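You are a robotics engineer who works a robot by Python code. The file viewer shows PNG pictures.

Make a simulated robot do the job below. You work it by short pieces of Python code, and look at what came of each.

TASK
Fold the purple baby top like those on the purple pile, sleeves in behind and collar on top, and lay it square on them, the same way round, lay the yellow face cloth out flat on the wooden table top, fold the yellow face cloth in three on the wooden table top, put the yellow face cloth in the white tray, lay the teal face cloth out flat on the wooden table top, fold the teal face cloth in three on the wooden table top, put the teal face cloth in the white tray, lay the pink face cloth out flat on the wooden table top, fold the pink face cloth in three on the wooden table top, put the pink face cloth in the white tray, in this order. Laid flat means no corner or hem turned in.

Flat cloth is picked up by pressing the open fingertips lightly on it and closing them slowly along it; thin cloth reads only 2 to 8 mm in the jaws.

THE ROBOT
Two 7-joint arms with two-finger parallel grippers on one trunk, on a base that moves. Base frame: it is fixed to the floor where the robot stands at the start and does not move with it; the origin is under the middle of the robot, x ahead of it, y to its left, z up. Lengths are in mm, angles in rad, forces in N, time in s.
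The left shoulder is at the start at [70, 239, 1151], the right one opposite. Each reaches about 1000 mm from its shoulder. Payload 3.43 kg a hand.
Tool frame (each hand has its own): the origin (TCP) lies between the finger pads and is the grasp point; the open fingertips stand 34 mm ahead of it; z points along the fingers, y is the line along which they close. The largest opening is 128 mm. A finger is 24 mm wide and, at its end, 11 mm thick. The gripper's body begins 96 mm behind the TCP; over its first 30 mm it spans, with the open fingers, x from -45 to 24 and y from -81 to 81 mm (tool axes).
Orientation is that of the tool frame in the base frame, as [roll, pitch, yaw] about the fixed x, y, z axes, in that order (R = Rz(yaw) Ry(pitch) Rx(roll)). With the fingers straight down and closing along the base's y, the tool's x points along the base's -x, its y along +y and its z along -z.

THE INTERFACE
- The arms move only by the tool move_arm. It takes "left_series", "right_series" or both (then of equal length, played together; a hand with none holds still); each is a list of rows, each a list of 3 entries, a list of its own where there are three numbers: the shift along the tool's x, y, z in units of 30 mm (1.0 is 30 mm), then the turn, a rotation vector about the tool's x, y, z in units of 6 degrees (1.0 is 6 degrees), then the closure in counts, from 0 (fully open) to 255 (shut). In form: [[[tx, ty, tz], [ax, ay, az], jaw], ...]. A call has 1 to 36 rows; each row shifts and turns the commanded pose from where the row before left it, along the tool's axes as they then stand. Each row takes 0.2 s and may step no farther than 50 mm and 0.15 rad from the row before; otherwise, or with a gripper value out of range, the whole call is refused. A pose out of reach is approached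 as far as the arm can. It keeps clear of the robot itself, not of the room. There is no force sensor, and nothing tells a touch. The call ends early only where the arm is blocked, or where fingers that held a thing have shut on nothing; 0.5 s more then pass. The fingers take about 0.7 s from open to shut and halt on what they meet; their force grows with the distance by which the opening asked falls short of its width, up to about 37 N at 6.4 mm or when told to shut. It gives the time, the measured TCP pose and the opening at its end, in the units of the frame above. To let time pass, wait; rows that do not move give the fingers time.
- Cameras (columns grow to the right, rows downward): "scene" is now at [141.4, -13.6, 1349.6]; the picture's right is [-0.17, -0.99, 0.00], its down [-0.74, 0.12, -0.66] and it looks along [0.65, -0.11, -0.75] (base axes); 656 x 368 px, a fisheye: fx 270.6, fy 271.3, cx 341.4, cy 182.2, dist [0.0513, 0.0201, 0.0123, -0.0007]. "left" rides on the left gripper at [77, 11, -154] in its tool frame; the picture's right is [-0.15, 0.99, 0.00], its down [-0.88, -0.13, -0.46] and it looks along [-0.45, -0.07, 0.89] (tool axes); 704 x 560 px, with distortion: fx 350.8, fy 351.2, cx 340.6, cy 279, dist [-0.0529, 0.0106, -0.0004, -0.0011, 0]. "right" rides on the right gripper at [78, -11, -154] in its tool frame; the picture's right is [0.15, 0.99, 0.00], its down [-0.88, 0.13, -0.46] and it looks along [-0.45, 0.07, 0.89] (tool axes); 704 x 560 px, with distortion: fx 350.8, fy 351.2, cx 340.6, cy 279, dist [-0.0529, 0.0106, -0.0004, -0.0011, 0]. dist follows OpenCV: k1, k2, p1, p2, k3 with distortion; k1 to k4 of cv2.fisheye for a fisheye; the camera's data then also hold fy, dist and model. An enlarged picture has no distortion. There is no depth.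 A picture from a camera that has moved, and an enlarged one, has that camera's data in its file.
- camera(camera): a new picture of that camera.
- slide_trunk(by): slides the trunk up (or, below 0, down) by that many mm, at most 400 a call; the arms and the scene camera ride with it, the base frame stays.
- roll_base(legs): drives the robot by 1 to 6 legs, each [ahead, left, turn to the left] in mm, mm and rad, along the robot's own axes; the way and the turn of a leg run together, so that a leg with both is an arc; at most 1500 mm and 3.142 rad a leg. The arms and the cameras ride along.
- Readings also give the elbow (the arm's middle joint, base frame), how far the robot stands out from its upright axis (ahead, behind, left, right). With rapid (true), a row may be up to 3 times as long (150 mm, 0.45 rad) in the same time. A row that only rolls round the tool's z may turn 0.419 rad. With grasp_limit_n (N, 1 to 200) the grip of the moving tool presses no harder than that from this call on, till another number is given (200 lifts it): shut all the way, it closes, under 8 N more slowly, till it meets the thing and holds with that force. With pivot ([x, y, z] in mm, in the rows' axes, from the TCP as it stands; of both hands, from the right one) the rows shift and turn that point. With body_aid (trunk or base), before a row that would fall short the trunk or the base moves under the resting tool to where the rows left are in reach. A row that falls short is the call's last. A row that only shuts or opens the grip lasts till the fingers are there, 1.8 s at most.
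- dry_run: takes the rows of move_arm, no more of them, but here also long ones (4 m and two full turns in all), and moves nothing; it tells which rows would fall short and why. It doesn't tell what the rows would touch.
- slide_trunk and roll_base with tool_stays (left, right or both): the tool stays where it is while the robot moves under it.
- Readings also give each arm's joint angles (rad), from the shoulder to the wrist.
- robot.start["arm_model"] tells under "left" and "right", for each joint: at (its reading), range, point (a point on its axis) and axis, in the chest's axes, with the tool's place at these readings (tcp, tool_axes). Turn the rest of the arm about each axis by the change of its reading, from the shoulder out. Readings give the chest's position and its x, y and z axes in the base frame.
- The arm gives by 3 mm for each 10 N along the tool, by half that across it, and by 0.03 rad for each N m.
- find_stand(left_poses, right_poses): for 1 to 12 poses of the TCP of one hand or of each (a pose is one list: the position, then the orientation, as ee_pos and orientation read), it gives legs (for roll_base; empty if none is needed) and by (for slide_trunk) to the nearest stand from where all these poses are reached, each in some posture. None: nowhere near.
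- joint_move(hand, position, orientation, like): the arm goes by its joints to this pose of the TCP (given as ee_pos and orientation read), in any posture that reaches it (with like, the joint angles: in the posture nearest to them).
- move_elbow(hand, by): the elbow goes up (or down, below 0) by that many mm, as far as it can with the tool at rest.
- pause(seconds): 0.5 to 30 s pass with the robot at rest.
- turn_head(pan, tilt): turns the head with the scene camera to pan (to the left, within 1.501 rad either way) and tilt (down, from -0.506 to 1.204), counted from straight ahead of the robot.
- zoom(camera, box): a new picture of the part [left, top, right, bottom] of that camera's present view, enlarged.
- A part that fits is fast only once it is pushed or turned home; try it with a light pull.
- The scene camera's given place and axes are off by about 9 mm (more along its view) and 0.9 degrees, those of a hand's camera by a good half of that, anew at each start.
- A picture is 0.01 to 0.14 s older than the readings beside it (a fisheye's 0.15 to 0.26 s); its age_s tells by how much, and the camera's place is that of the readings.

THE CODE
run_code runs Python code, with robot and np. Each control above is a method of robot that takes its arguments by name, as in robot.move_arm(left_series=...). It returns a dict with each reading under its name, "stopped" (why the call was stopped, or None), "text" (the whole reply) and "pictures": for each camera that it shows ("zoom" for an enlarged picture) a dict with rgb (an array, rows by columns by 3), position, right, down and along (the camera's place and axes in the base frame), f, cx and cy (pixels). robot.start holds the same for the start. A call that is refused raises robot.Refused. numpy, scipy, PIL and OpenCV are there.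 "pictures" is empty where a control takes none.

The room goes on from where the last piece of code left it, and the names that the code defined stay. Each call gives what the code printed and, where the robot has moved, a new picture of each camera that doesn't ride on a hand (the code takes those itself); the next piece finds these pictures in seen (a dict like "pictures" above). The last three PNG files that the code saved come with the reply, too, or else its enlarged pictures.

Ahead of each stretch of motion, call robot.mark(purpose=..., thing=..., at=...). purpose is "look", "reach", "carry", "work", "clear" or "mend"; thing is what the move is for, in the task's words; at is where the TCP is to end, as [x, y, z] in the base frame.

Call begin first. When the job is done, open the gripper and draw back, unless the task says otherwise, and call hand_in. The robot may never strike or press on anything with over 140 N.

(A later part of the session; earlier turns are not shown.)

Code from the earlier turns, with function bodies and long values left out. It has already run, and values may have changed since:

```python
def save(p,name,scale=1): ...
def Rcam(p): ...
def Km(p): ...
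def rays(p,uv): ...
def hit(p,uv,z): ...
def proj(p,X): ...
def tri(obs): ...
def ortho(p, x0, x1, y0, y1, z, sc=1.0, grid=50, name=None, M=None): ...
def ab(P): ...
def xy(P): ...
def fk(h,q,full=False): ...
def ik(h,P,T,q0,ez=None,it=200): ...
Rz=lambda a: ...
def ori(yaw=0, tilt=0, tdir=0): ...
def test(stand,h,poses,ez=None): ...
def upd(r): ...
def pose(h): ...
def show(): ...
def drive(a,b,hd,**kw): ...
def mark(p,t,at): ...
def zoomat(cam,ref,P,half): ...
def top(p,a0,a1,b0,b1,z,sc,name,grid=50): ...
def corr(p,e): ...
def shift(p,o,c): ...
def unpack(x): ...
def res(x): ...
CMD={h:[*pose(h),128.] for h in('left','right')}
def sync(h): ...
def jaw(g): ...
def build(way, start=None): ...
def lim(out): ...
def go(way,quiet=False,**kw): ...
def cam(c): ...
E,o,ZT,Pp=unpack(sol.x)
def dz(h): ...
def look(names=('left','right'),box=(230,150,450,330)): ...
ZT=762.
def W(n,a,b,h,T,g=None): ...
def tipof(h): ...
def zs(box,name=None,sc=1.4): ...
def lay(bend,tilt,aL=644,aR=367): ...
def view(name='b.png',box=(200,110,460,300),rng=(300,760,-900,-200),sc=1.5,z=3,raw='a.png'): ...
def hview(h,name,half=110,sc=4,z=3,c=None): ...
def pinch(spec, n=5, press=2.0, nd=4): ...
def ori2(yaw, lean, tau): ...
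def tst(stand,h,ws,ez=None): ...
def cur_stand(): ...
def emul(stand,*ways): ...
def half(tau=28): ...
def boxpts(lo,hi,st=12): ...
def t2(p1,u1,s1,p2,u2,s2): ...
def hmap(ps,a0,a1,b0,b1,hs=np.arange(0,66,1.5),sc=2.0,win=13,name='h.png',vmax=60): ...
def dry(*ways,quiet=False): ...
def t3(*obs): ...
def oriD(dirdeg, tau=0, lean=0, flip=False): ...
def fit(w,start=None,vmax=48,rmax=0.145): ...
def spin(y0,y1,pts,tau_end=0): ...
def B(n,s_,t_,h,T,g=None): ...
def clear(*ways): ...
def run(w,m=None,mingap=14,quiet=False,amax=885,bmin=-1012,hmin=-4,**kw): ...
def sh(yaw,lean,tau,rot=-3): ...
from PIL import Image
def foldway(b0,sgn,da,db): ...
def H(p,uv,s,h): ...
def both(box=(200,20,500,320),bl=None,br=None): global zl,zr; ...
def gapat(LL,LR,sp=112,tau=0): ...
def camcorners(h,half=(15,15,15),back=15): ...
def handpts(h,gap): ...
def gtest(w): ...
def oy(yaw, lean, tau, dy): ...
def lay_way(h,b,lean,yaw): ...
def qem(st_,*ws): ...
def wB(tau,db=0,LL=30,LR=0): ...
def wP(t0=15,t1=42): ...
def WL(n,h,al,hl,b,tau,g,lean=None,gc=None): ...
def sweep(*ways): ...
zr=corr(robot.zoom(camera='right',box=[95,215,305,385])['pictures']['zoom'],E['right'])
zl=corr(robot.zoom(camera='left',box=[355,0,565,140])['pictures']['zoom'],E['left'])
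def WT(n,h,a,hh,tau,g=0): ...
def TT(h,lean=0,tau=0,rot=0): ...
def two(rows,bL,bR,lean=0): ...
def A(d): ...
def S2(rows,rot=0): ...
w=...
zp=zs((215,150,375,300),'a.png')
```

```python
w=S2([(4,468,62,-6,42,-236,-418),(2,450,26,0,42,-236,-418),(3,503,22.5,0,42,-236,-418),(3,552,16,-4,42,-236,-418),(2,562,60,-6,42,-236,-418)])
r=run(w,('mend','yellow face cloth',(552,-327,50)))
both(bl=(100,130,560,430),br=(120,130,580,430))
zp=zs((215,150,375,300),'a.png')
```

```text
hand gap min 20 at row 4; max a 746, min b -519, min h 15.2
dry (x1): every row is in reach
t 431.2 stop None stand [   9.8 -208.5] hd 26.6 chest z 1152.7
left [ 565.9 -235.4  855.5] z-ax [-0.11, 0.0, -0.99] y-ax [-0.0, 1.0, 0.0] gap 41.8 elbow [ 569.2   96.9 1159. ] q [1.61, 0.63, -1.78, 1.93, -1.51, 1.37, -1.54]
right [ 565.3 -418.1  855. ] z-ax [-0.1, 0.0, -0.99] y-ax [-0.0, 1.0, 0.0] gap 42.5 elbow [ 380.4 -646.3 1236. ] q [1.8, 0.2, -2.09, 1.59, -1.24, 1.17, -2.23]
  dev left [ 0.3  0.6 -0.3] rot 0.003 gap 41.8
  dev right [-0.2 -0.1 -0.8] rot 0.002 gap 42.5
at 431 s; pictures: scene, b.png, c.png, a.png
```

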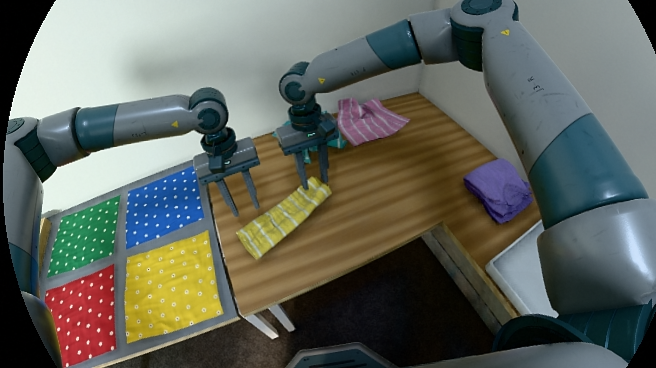

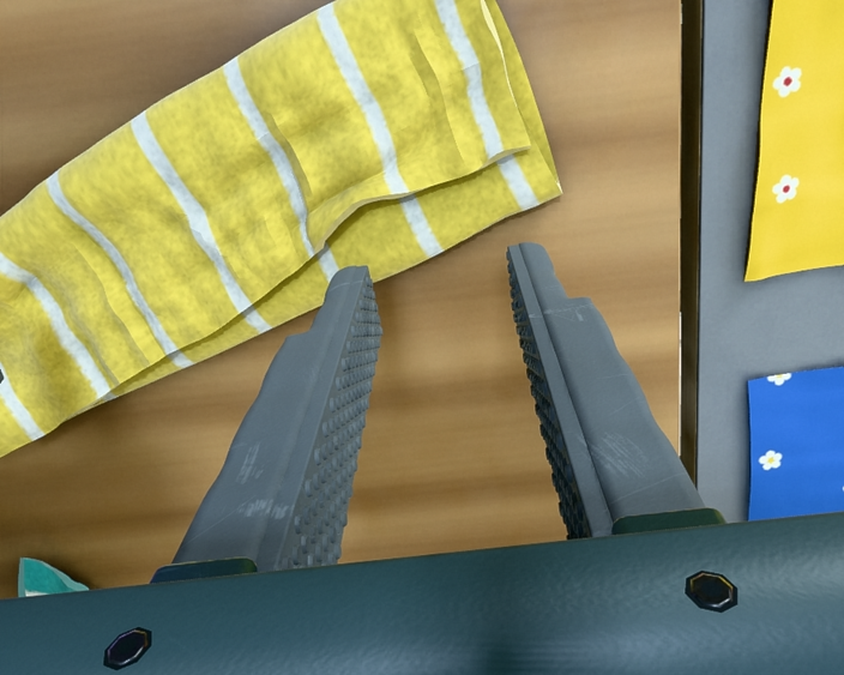

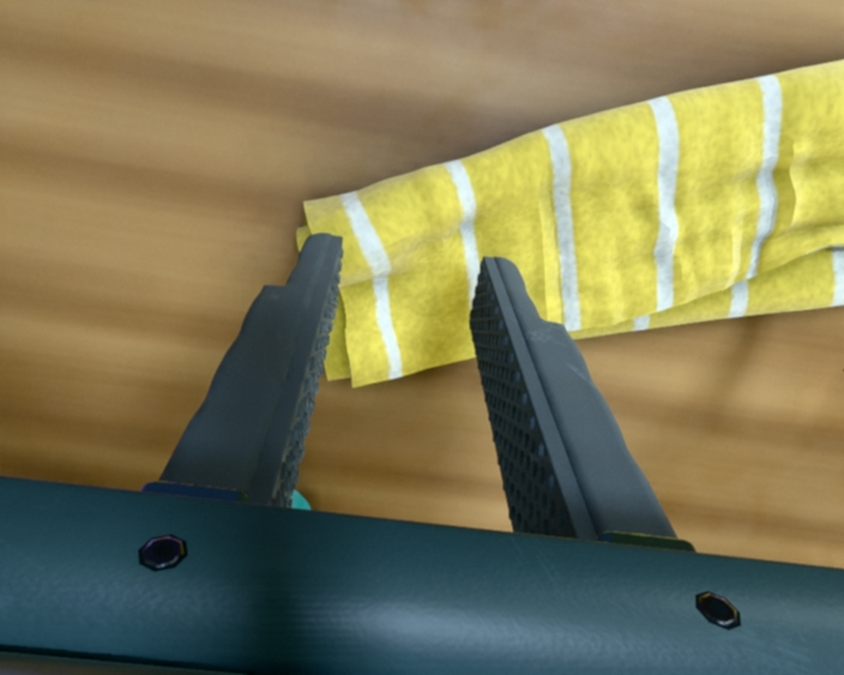

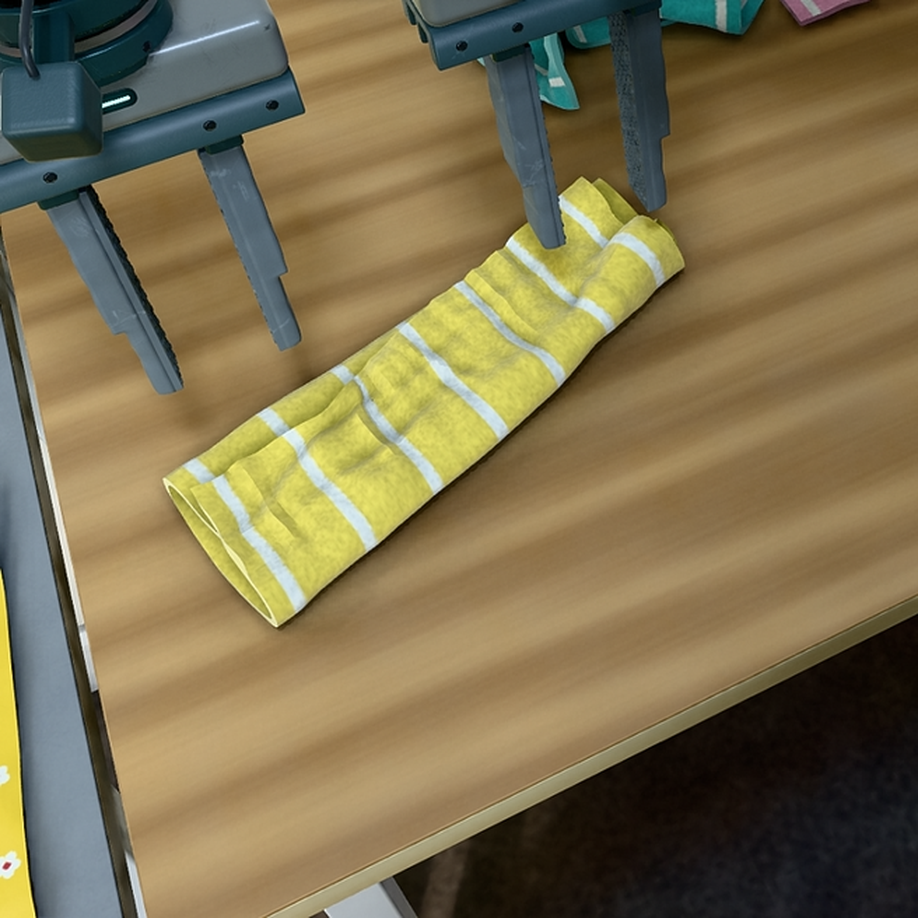

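```python
pl=cam('left'); pr=cam('right')
top(zp,440,660,-500,-170,ZT+14,2.8,'a.png',grid=20)
zr2=corr(robot.zoom(camera='right',box=[230,215,400,360])['pictures']['zoom'],E['right']); save(zr2,'b.png',1.2)
z2_=zs((230,222,272,264),'c.png')
print('R near corner',t3((zr,(305,202),1.2),(zp,(684,266),1.4)),'R top far',t3((zr,(352,386),1.2),(zp,(583,178),1.4)),'R fold1',t3((zr,(328,379),1.2),(zp,(598,180),1.4)))
print('bulge top s7',t3((zr,(378,262),1.2),(zp,(622,237),1.4)))
print('L top far',t3((zl,(529,148),1.2),(zp,(191,490),1.4)),'L fold1',t3((zl,(561,193),1.2),(zp,(164,482),1.4)))
```

```text
R near corner (array([ 551.9, -459. ,   10. ]), [0.1, 0.1]) R top far (array([ 620.4, -431.9,   25.8]), [0.4, 0.4]) R fold1 (array([ 624.1, -442.1,   15.1]), [0.1, 0.1])
bulge top s7 (array([ 563.8, -428.9,   38.2]), [1.2, 1.2])
L top far (array([ 527.4, -199.6,   24.8]), [0.8, 0.8]) L fold1 (array([ 546.8, -187.7,   11.4]), [0.7, 0.7])
at 431 s; pictures: a.png, b.png, c.png
```

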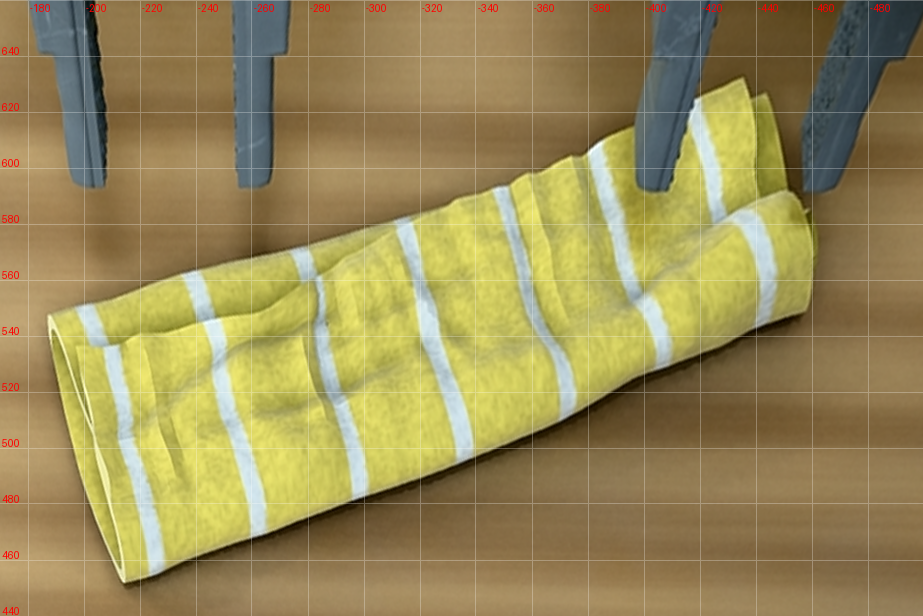

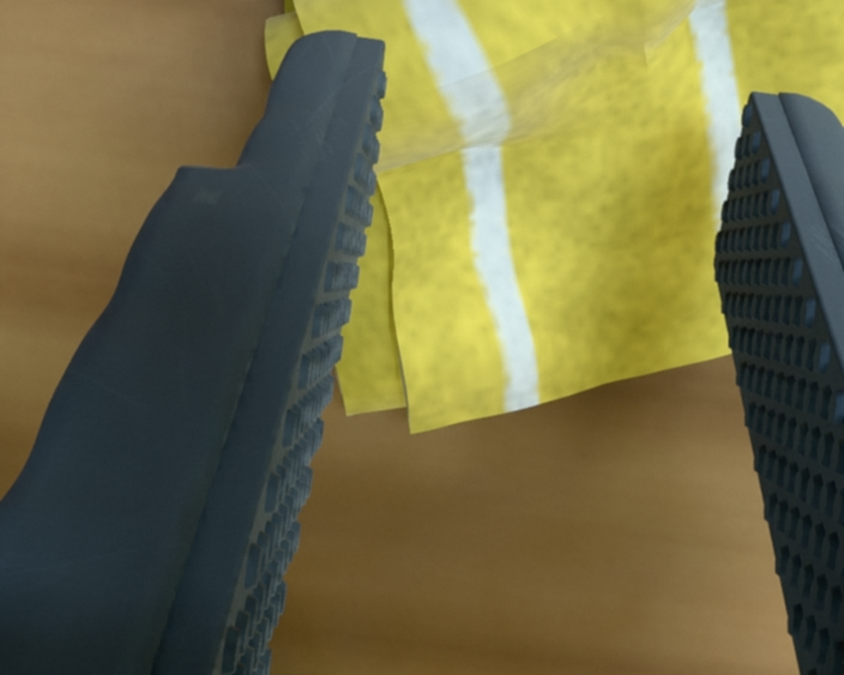

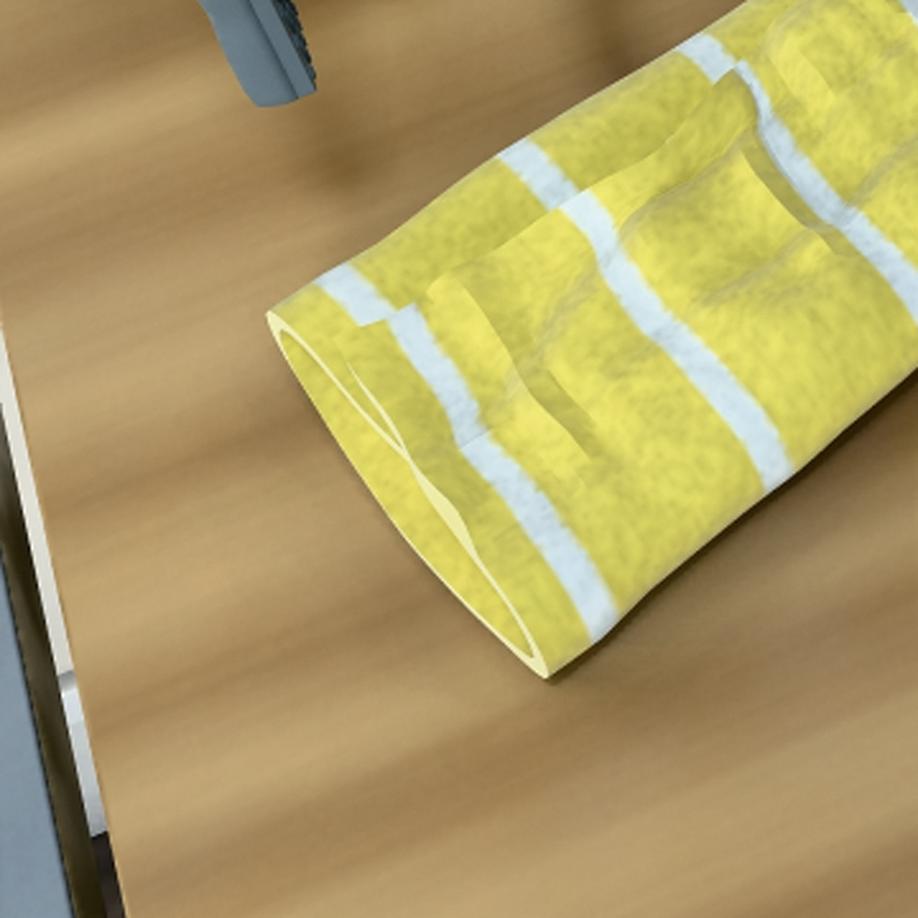

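```python
def WY(n,a,b,h,yaw,g,lean=0,tau=0):
    "jaws close along b turned by yaw; lean (wrist toward +b) and tau in the turned frame"
    return W(n,a,b,h,Rz(np.radians(yaw))@ori2(0,lean,tau),g)
print(np.round(Rz(np.radians(20))@ori2(0,0,0),2),np.round(ori2(20,0,0),2))
print(np.round(sh(0,0,0,20),2))
```

```text
[[-1. -0.  0.]
 [-0.  1.  0.]
 [ 0.  0. -1.]] [[-0.9 -0.3  0. ]
 [-0.3  0.9  0. ]
 [ 0.   0.  -1. ]]
[[-0.9 -0.3  0. ]
 [-0.3  0.9  0. ]
 [ 0.   0.  -1. ]]
at 431 s; pictures: none, as the robot has not moved
```

```python
def WY(n,a,b,h,rot,g,lean=0,tau=0): return W(n,a,b,h,sh(0,lean,tau,rot),g)
w={'left':[WY(3,482,-247,45,15,50,2),WY(3,481,-248,8,15,50,2),WY(1,481,-248,7.5,15,50,2),WY(2,492,-242,42,15,48,3),WY(2,507,-236,48,16,46,3)],
   'right':[WY(3,548,-412,52,24,44,-2),WY(3,547,-412,10,24,44,-2),WY(1,547,-412,9,24,44,-2),WY(2,558,-414,46,24,46,-3),WY(2,572,-414,50,24,46,-3)]}
r=run(w,('work','yellow face cloth',(514,-330,42)))
robot.pause(seconds=1.0)
pl=cam('left'); pr=cam('right')
zp=zs((215,150,375,300),'a.png')
top(zp,440,660,-500,-170,ZT+14,2.8,'b.png',grid=20)
Image.fromarray(np.hstack([pl['rgb'],pr['rgb']])).save('c.png')
```

```text
hand gap min 16 at row 2; max a 650, min b -508, min h 6.2
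dry (x1): every row is in reach
t 434.3 stop None stand [   9.8 -208.5] hd 26.6 chest z 1153.9
left [ 507.  -234.2  843.9] z-ax [0.01, -0.05, -1.0] y-ax [-0.28, 0.96, -0.05] gap 47.7 elbow [ 568.5  101.8 1153. ] q [1.59, 0.64, -1.82, 2.19, -1.73, 1.33, -0.97]
right [ 572.  -415.6  845.3] z-ax [-0.02, 0.05, -1.0] y-ax [-0.4, 0.91, 0.05] gap 45.3 elbow [ 375.5 -661.1 1226. ] q [1.78, 0.24, -2.07, 1.64, -1.34, 1.09, -2.6]
  dev left [ 0.5  0.1 -0.1] rot 0.000 gap 47.7
  dev right [-0.7 -0.  -0.7] rot 0.003 gap 45.3
at 435 s; pictures: scene, a.png, b.png, c.png
```

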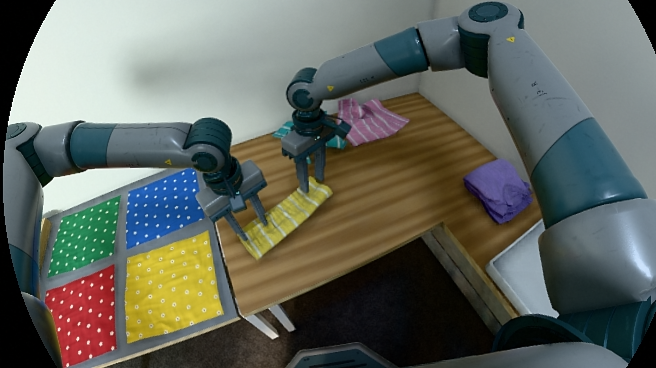

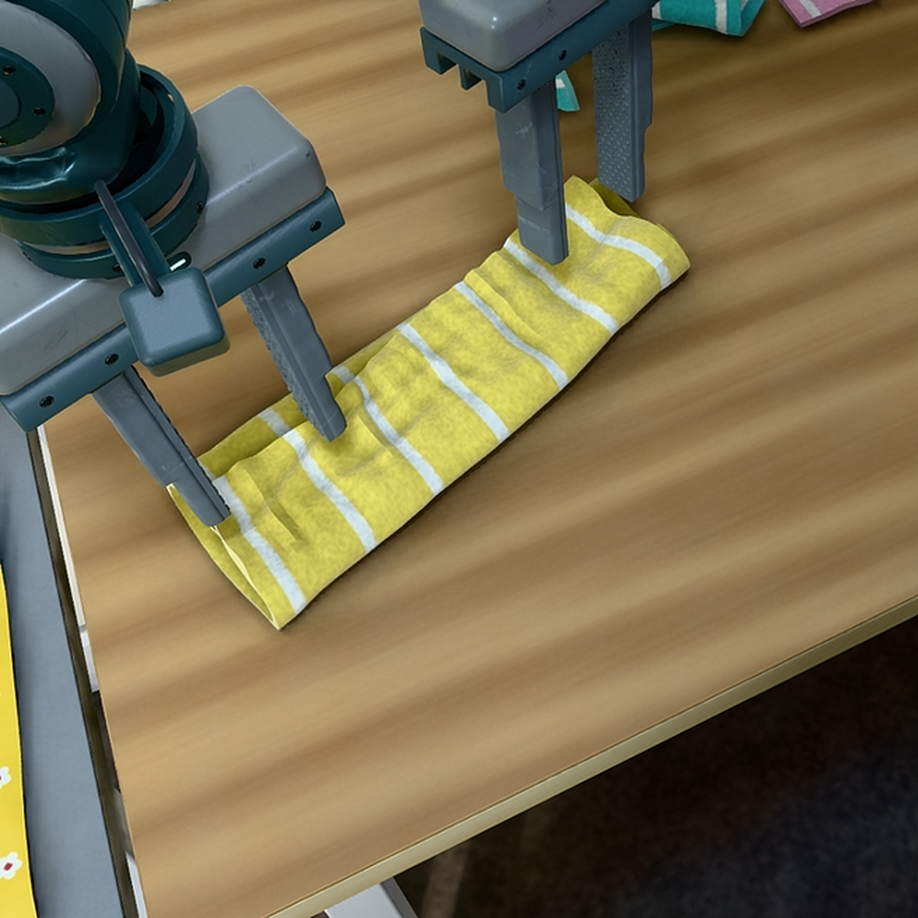

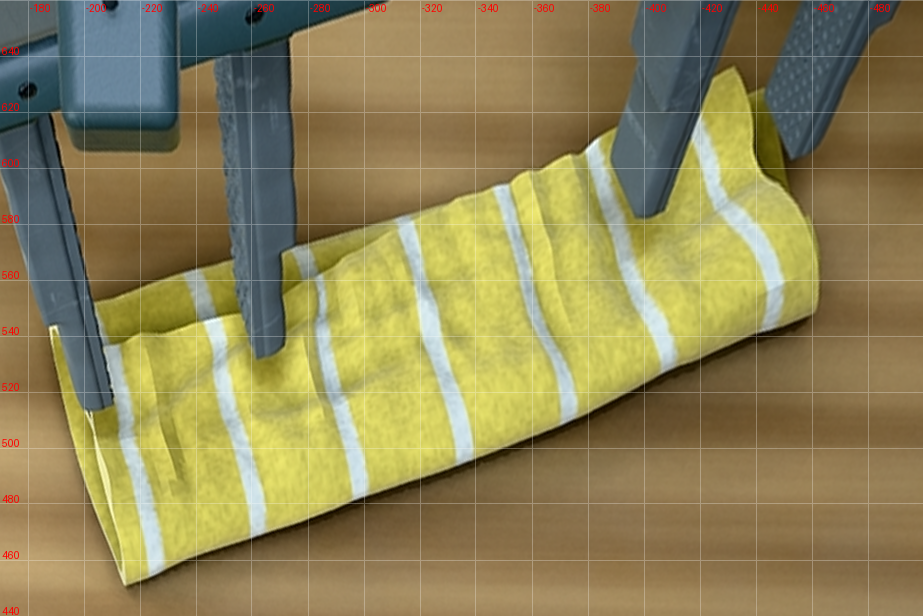

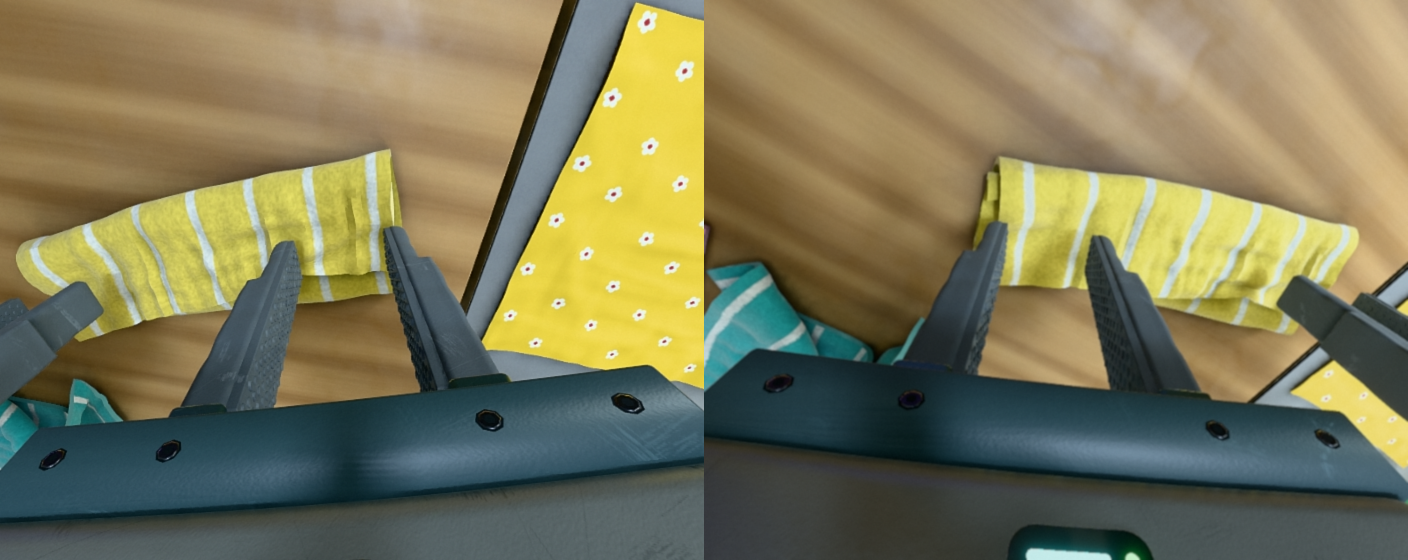

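```python
def wT(ac,bc=-845,sp=166,LL=10,LR=4):
    return {'left':[WY(12,ac+20,bc+sp/2,120,0,0,LL),WY(4,ac,bc+sp/2,12,0,0,LL),WY(4,ac,bc+sp/2+14,12,0,44,LL),WY(3,ac,bc+sp/2+14,110,0,44,LL)],
            'right':[WY(12,ac+20,bc-sp/2,120,0,0,LR),WY(4,ac,bc-sp/2,12,0,0,LR),WY(4,ac,bc-sp/2-14,12,0,44,LR),WY(3,ac,bc-sp/2-14,110,0,44,LR)]}
for st_ in [(10,-210,-15,1155),(10,-210,-25,1155),(10,-210,-35,1155)]:
    print(st_,[qem(st_,wT(ac)) for ac in (125,50,-28)])
tst((10,-210,-25,1155),'right',wT(125)['right'][:2]+wT(-28)['right'][:2])
tst((10,-210,-25,1155),'left',wT(125)['left'][:2]+wT(-28)['left'][:2])
for LL,LR in [(3,-3),(6,0),(8,2),(10,4)]:
    w=wT(125,LL=LL,LR=LR); print(LL,LR,end=' '); gtest({h:w[h][1:] for h in w})
```

```text
(10, -210, -15, 1155) ['right 7, 8, 9, 10, 11, 12, 21, 22 joint 7 at its end ', 'right 7, 8, 9, 10, 11, 12, 22, 23 joint 7 at its end ', 'right 7, 8, 9, 10, 11, 12, 21, 22, 23 joint 7 at its end ']
(10, -210, -25, 1155) ['right 7, 8, 9, 10, 11, 12, 23 joint 7 at its end ', 'right 7, 8, 9, 10, 11, 12, 21, 23 joint 7 at its end ', 'right 6, 7, 8, 9, 10, 11, 12, 22, 23 joint 7 at its end ']
(10, -210, -35, 1155) ['right 6, 7, 8, 9, 10, 11, 13 joint 7 at its end ', 'right 6, 7, 8, 9, 10, 11, 12, 21 joint 7 at its end ', 'right 6, 7, 8, 9, 10, 11, 12, 22 joint 7 at its end ']
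right [ 145.  -925.6  915.9] err 0 0.44 elbow [-169.5 -786.8 1173.1] [ 1.6  0.4 -1.7  1.3 -1.6  1.5 -3. ]
right [ 125.  -925.6  807.9] err 0 0.43 elbow [-174.5 -787.2 1142.3] [ 1.6  0.4 -1.9  1.3 -1.6  1.2 -3. ]
right [  -8.  -925.6  915.9] err 0 0.49 elbow [-314.1 -769.  1182.7] [ 1.7  0.7 -1.7  1.6 -1.6  1.4 -3. ]
right [ -28.  -925.6  807.9] err 0 0.49 elbow [-307.8 -771.3 1174.1] [ 1.7  0.7 -2.   1.6 -1.6  1.1 -3. ]
left [ 145.  -756.1  915.5] err 0 0.00 elbow [ 435.6 -574.4 1248.7] [ 1.8  0.2 -1.9  1.8 -1.6  1.2 -0.3]
left [ 125.  -756.1  807.5] err 0 0.00 elbow [ 409.4 -595.8 1178.9] [ 1.7  0.1 -2.   1.7 -1.7  1.1 -0.2]
left [  -8.  -756.1  915.5] err 0 0.00 elbow [ 302.2 -613.9 1236.9] [ 1.8 -0.2 -1.8  1.6 -1.5  1.2 -0.2]
left [ -28.  -756.1  807.5] err 0 0.00 elbow [ 271.9 -623.5 1166.8] [ 1.6 -0.2 -2.   1.5 -1.7  1.1 -0.1]
3 -3 hand gap min 18 at row 0; max a 179, min b -1033, min h 10.3
6 0 hand gap min 19 at row 0; max a 179, min b -1023, min h 8.5
8 2 hand gap min 18 at row 0; max a 179, min b -1018, min h 7.4
10 4 hand gap min 19 at row 0; max a 179, min b -1014, min h 6.3
at 435 s; pictures: scene
```

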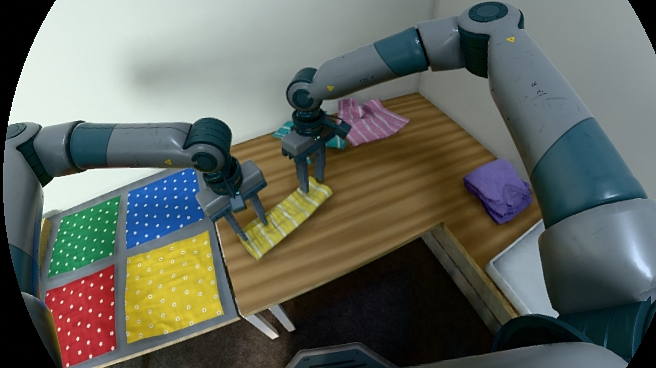

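```python
def WZ(n,a,b,h,rot,g,lean=0,tau=0): return W(n,a,b,h,sh(0,lean,tau,rot)@Rz(180),g)
P0_,T0_=CMD['right'][0],CMD['right'][1]
wroll={'left':[WY(4,507,-235.5,26,16,48,3),WY(4,507,-235.5,22,16,48,3)],
       'right':[(4,P0_.copy(),T0_@Rz(90),46),(4,P0_.copy(),T0_@Rz(180),48)]}
wp={'left':[WY(3,507,-235.5,5,16,48,3),WY(1,507,-235.5,3.6,16,48,3),WY(6,510.5,-248,3.0,16,0,3),WY(1,510.5,-248,3.0,16,0,3)],
    'right':[WZ(3,572,-416,5,24,48,-3),WZ(1,572,-416,3.6,24,48,-3),WZ(6,567,-404.5,3.0,24,0,-3),WZ(1,567,-404.5,3.0,24,0,-3)]}
clear(wroll); clear(wroll,wp)
print(dry(wroll,wp))
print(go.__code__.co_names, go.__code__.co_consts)
```

```text
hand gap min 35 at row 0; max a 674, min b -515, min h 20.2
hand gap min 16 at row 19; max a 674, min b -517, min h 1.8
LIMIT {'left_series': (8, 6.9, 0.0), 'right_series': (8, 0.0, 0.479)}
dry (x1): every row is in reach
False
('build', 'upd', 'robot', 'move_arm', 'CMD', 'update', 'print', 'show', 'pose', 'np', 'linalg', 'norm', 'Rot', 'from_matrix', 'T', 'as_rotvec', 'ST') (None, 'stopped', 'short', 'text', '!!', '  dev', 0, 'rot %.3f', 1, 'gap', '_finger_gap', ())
at 435 s; pictures: scene
```

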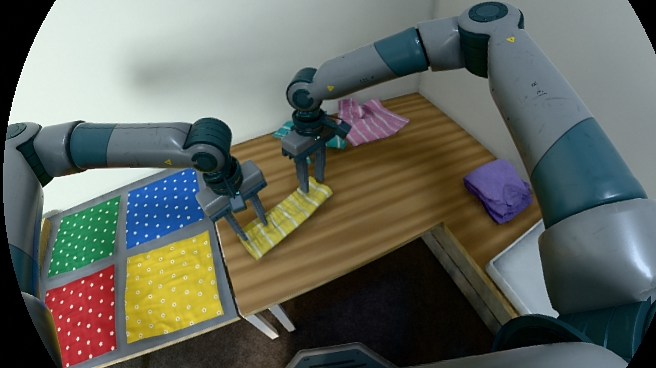

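```python
wroll={'left':[WY(5,507,-235.5,30,16,48,3),WY(5,507,-235.5,24,16,48,3)],
       'right':[(5,P0_.copy(),T0_@Rz(90),46),(5,P0_.copy(),T0_@Rz(180),48)]}
mark('reach','yellow face cloth',(539,-326,37))
r=go(wroll)
r=run(wp,('reach','yellow face cloth',(539,-326,37)))
both(bl=(130,100,530,400),br=(150,100,550,400))
zp=zs((215,150,375,300),'a.png')
```

```text
t 438.1 stop None stand [   9.8 -208.5] hd 26.6 chest z 1153.6
left [ 506.7 -233.5  819.3] z-ax [0.02, -0.05, -1.0] y-ax [-0.28, 0.96, -0.05] gap 47.7 elbow [ 568.5   99.  1139. ] q [1.56, 0.64, -1.85, 2.18, -1.78, 1.3, -0.97]
right [ 572.7 -416.   845.3] z-ax [-0.03, 0.05, -1.0] y-ax [0.41, -0.91, -0.05] gap 48.4 elbow [ 379.  -637.8 1262. ] q [1.87, 0.18, -2.22, 1.63, -1.2, 0.96, 0.48]
  dev left [ 0.2  0.3 -0.7] rot 0.003 gap 47.7
  dev right [-0.  -0.4 -0.7] rot 0.005 gap 48.4
hand gap min 16 at row 10; max a 674, min b -517, min h 1.8
dry (x1): every row is in reach
t 441.1 stop None stand [   9.8 -208.5] hd 26.6 chest z 1154.7
left [ 510.2 -245.3  802.5] z-ax [0.02, -0.05, -1.0] y-ax [-0.27, 0.96, -0.05] gap 10.8 elbow [ 570.6   87.  1127. ] q [1.52, 0.61, -1.86, 2.13, -1.82, 1.29, -0.97]
right [ 568.5 -407.4  802.7] z-ax [-0.01, 0.04, -1.0] y-ax [0.41, -0.91, -0.04] gap 8.4 elbow [ 388.9 -636.4 1224. ] q [1.78, 0.17, -2.21, 1.62, -1.31, 0.95, 0.55]
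  dev left [0.2 1.  3.5] rot 0.005 gap 10.8
  dev right [ 0.8 -1.3  3.7] rot 0.010 gap 8.4
at 442 s; pictures: scene, b.png, c.png, a.png
```

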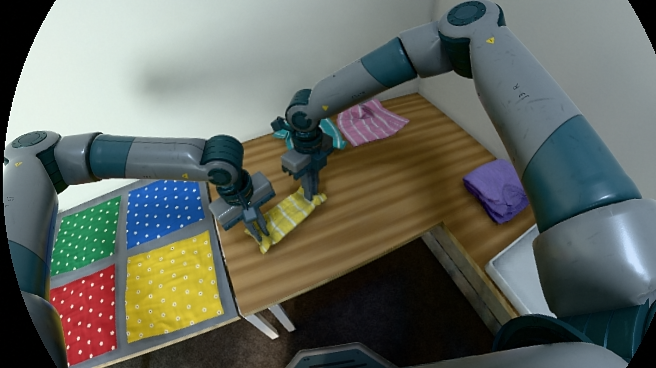

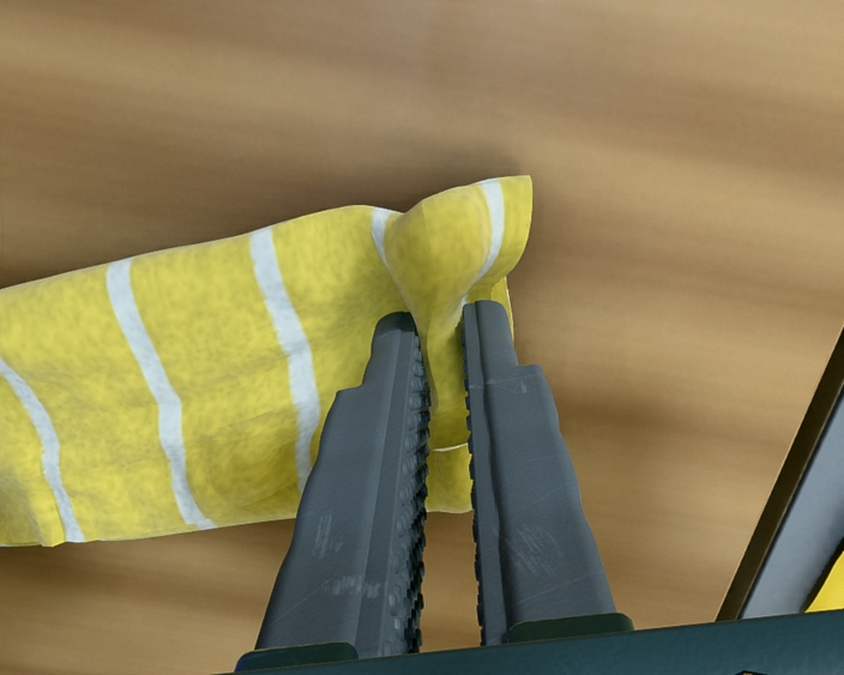

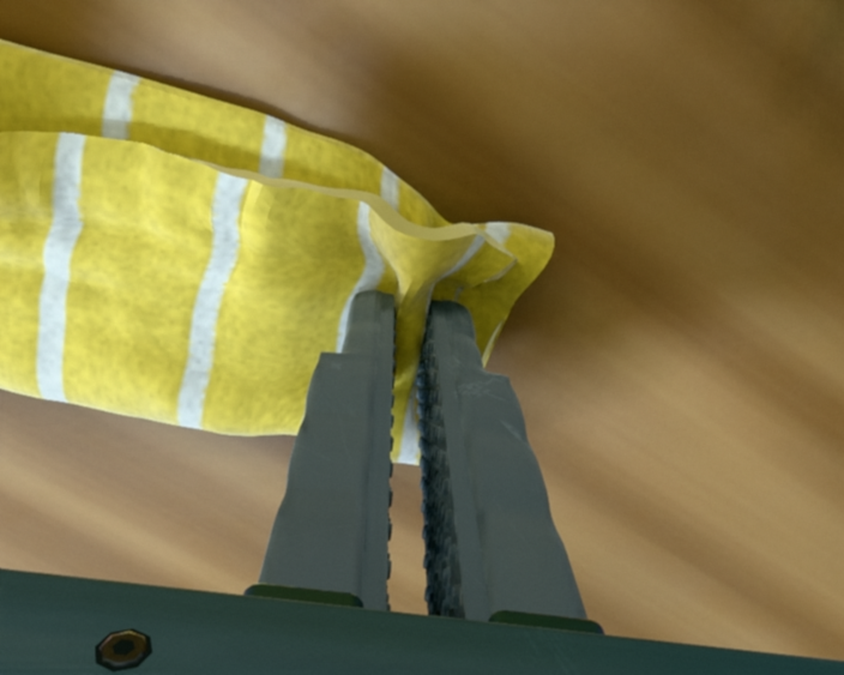

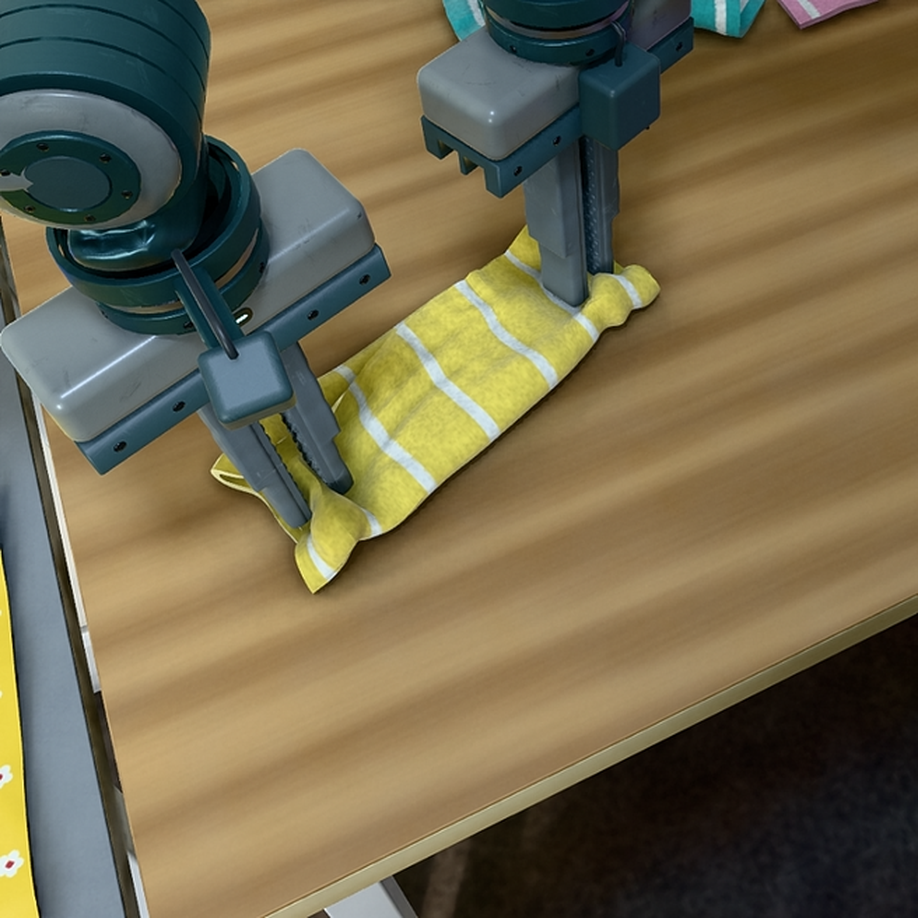

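```python
w={'left':[WY(3,508,-249,60,17,0,3)],'right':[WZ(3,564.5,-405.5,60,23,0,-3)]}
r=run(w,('carry','yellow face cloth',(536,-327,94)))
both(bl=(130,100,530,400),br=(150,100,550,400))
zp=zs((215,130,375,280),'a.png')
```

```text
hand gap min 16 at row 0; max a 669, min b -507, min h 2.4
dry (x1): every row is in reach
t 446.0 stop None stand [   9.8 -208.5] hd 26.6 chest z 1154.6
left [ 508.  -246.6  855.2] z-ax [0.02, -0.05, -1.0] y-ax [-0.29, 0.96, -0.05] gap 10.6 elbow [ 571.3   90.5 1158. ] q [1.6, 0.62, -1.79, 2.18, -1.71, 1.34, -0.95]
right [ 565.1 -407.3  855. ] z-ax [-0.02, 0.04, -1.0] y-ax [0.39, -0.92, -0.05] gap 7.9 elbow [ 376.2 -644.9 1258. ] q [1.86, 0.2, -2.16, 1.66, -1.25, 1.01, 0.56]
  dev left [ 0.5  0.7 -0.8] rot 0.002 gap 10.6
  dev right [-0.1 -0.2 -1. ] rot 0.005 gap 7.9
at 446 s; pictures: scene, b.png, c.png, a.png
```

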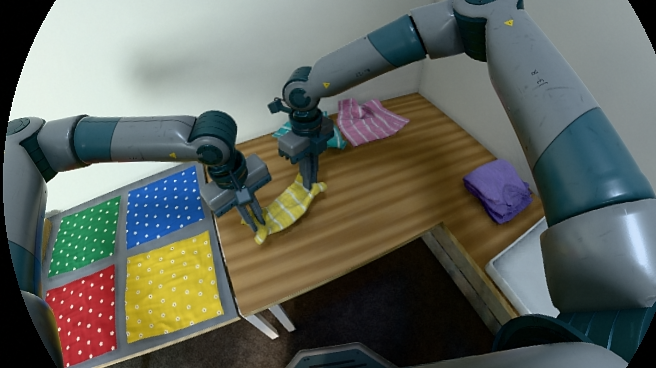

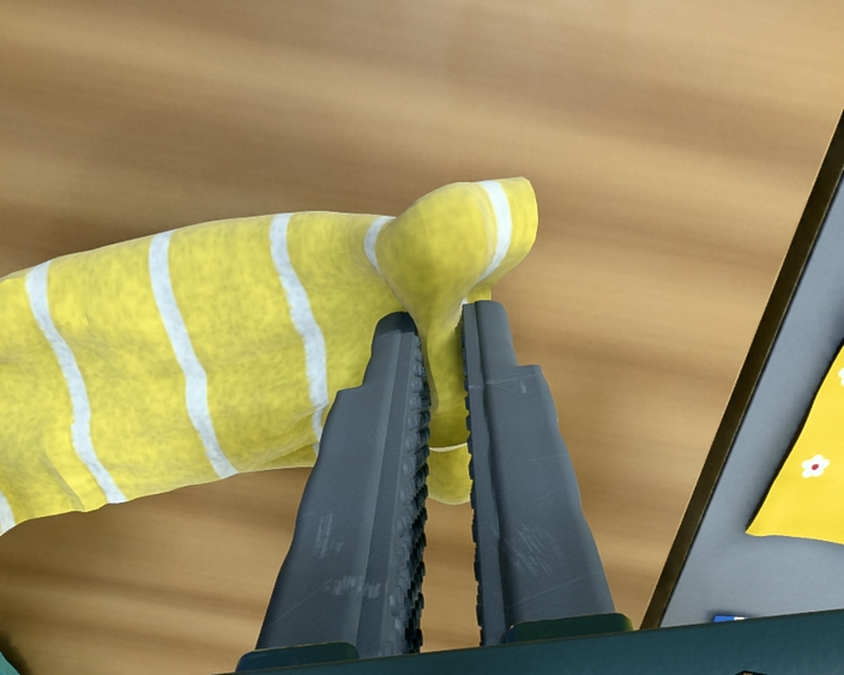

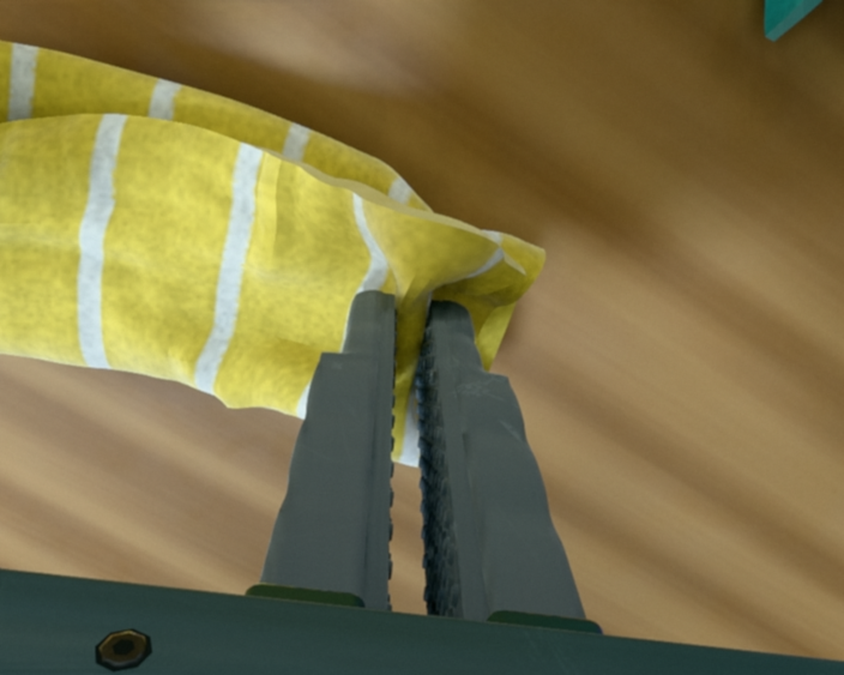

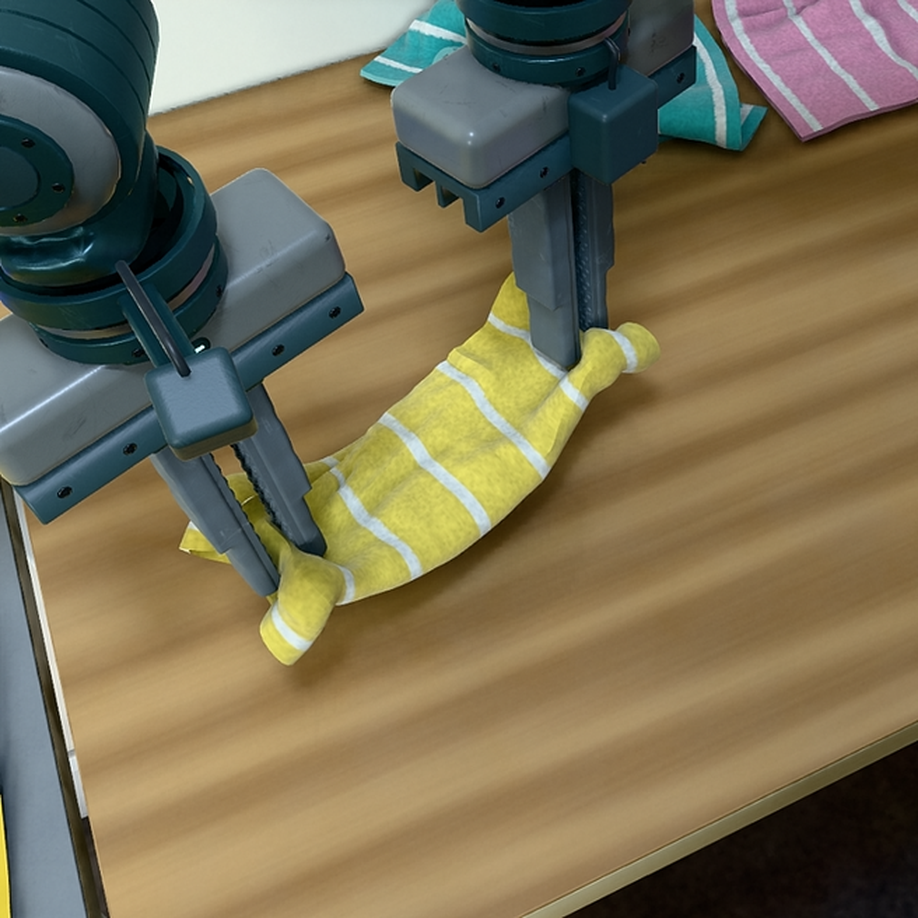

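```python
w={'left':[WY(3,500,-246,135,22,0,4)],'right':[WZ(3,570,-410,135,24,0,-1)]}
r=run(w,('carry','yellow face cloth',(535,-328,169)),quiet=True)
mark('carry','yellow face cloth',(320,-650,169))
r=drive(10,-210,-17); show(); sync('left'); sync('right')
print(tipof('left'),tipof('right'))
def wT(ac,bc=-848,sp=178,LL=8,LR=3):
    wa={'left':[WY(9,ac,bc+sp/2,105,0,0,LL),WY(4,ac,bc+sp/2,16,0,0,LL)],'right':[WZ(9,ac,bc-sp/2,105,0,0,LR),WZ(4,ac,bc-sp/2,16,0,0,LR)]}
    return wa
wa=wT(120); print(dry(wa)); clear(wa)
```

```text
hand gap min 16 at row 0; max a 669, min b -507, min h 59.4
dry (x1): every row is in reach
  dev left [ 1.2 -0.4  0.1] rot 0.007 gap 10.8
  dev right [-1.2  0.8 -0.1] rot 0.009 gap 8.1
t 449.7 stop None stand [  10.7 -212.8] hd -17.2 chest z 1155.1
left [ 340.  -576.   931.5] z-ax [-0.03, -0.07, -1.0] y-ax [0.37, 0.93, -0.08] gap 10.6 elbow [ 625.8 -374.1 1208. ] q [1.73, 0.64, -1.72, 2.23, -1.56, 1.4, -0.84]
right [ 274.1 -742.7  931.2] z-ax [0.01, 0.02, -1.0] y-ax [-0.34, -0.94, -0.02] gap 7.9 elbow [ -39.6 -766.5 1306. ] q [1.97, 0.22, -2.11, 1.67, -1.16, 1.11, 0.51]
[ 339.1 -578.5  135.6] [ 274.3 -741.9  135.2]
dry (x1): every row is in reach
True
hand gap min 25 at row 4; max a 416, min b -1011, min h 14.5
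at 450 s; pictures: scene
```

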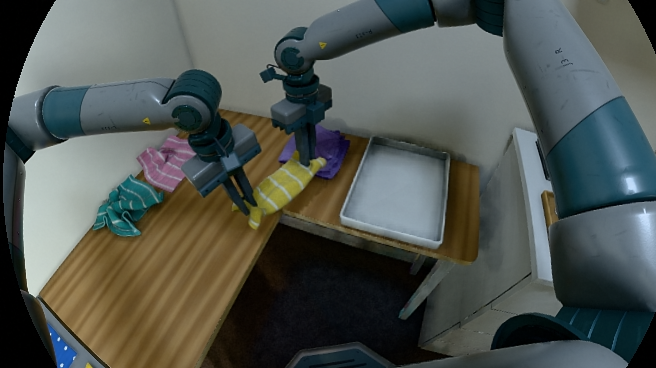

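```python
zt=zs((325,120,470,265),'a.png')
top(zt,-120,230,-1060,-660,ZT+35,2.2,'b.png',grid=25)
wa={'left':[WY(4,200,-640,138,-8,0,6),WY(4,120,-756,105,0,0,8),WY(3,118,-759,42,0,0,8)],'right':[WZ(4,172,-816,138,-8,0,1),WZ(4,120,-934,105,0,0,3),WZ(3,118,-937,42,0,0,3)]}
print(dry(wa))
```

```text
dry (x1): every row is in reach
True
at 450 s; pictures: scene, a.png, b.png
```

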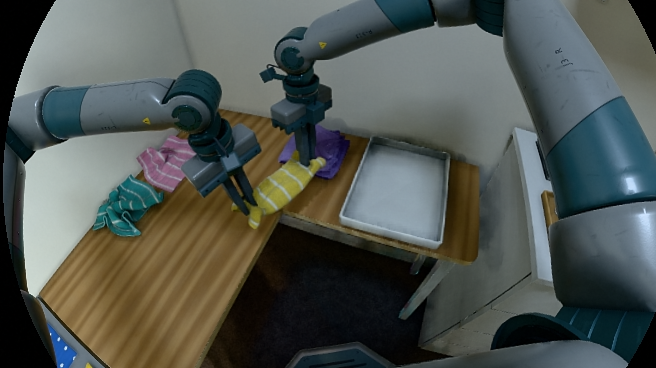

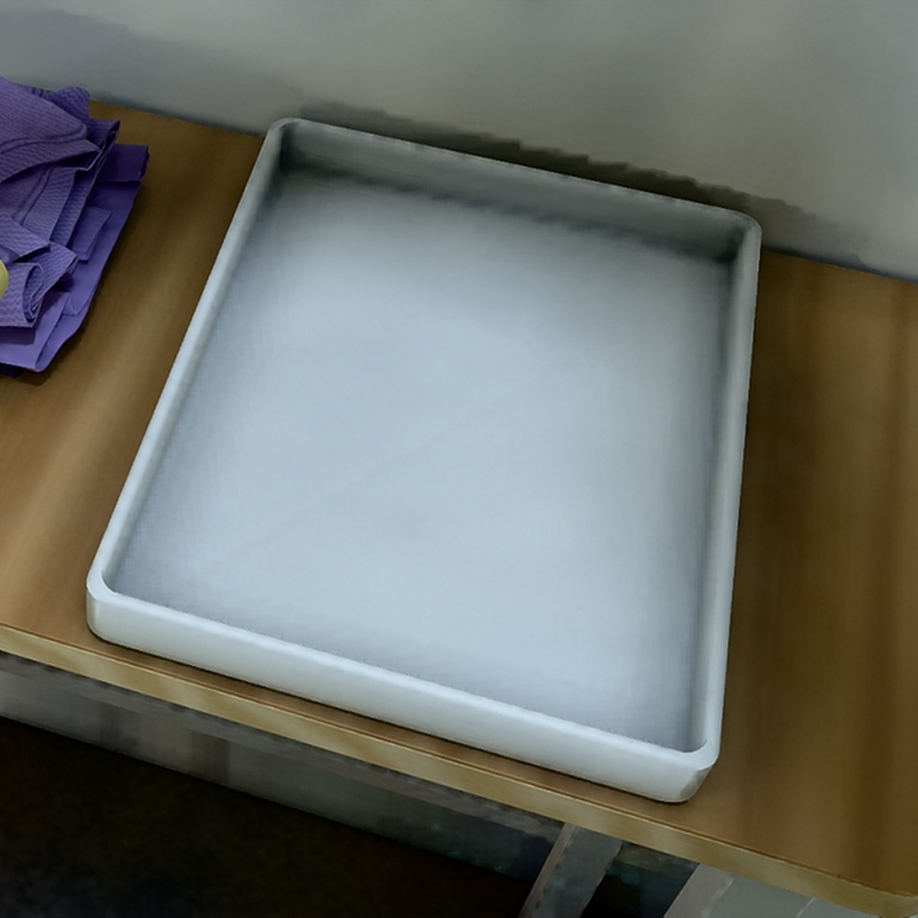

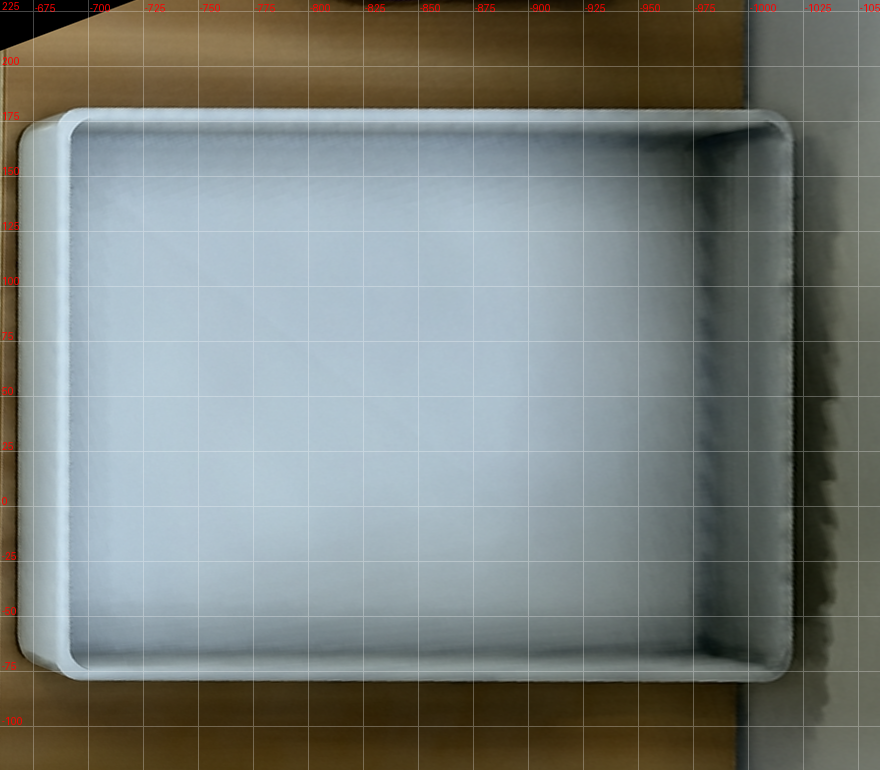

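```python
wa={'left':[WY(4,200,-640,138,-8,0,6),WY(4,120,-752,105,0,0,6),WY(3,118,-755,36,0,0,5),WY(2,118,-756,11,0,0,4.5)],'right':[WZ(4,172,-816,138,-8,0,1),WZ(4,120,-930,105,0,0,2),WZ(3,118,-929,36,0,0,1),WZ(2,118,-927,10.5,0,0,0.5)]}
r=run(wa,('carry','yellow face cloth',(118,-842,45)),bmin=-1030)
both(bl=(100,60,560,400),br=(120,60,580,400))
zt=zs((325,120,470,265),'a.png')
```

```text
hand gap min 20 at row 13; max a 416, min b -1008, min h 10.1
dry (x1): every row is in reach
t 453.3 stop None stand [  10.7 -213. ] hd -17.2 chest z 1155.5
left [ 116.5 -753.4  809.8] z-ax [-0.0, -0.08, -1.0] y-ax [0.01, 1.0, -0.08] gap 10.1 elbow [ 400.9 -565.  1126. ] q [1.52, -0.06, -1.8, 1.56, -1.7, 1.3, -0.41]
right [ 116.6 -928.1  809.7] z-ax [0.0, -0.01, -1.0] y-ax [0.0, -1.0, 0.01] gap 7.7 elbow [-163.3 -812.5 1205. ] q [1.75, 0.53, -2.2, 1.46, -1.35, 1.06, -0.26]
  dev left [-1.5 -0.1  2.9] rot 0.008 gap 10.1
  dev right [-1.4 -1.4  3.2] rot 0.003 gap 7.7
at 454 s; pictures: scene, b.png, c.png, a.png
```

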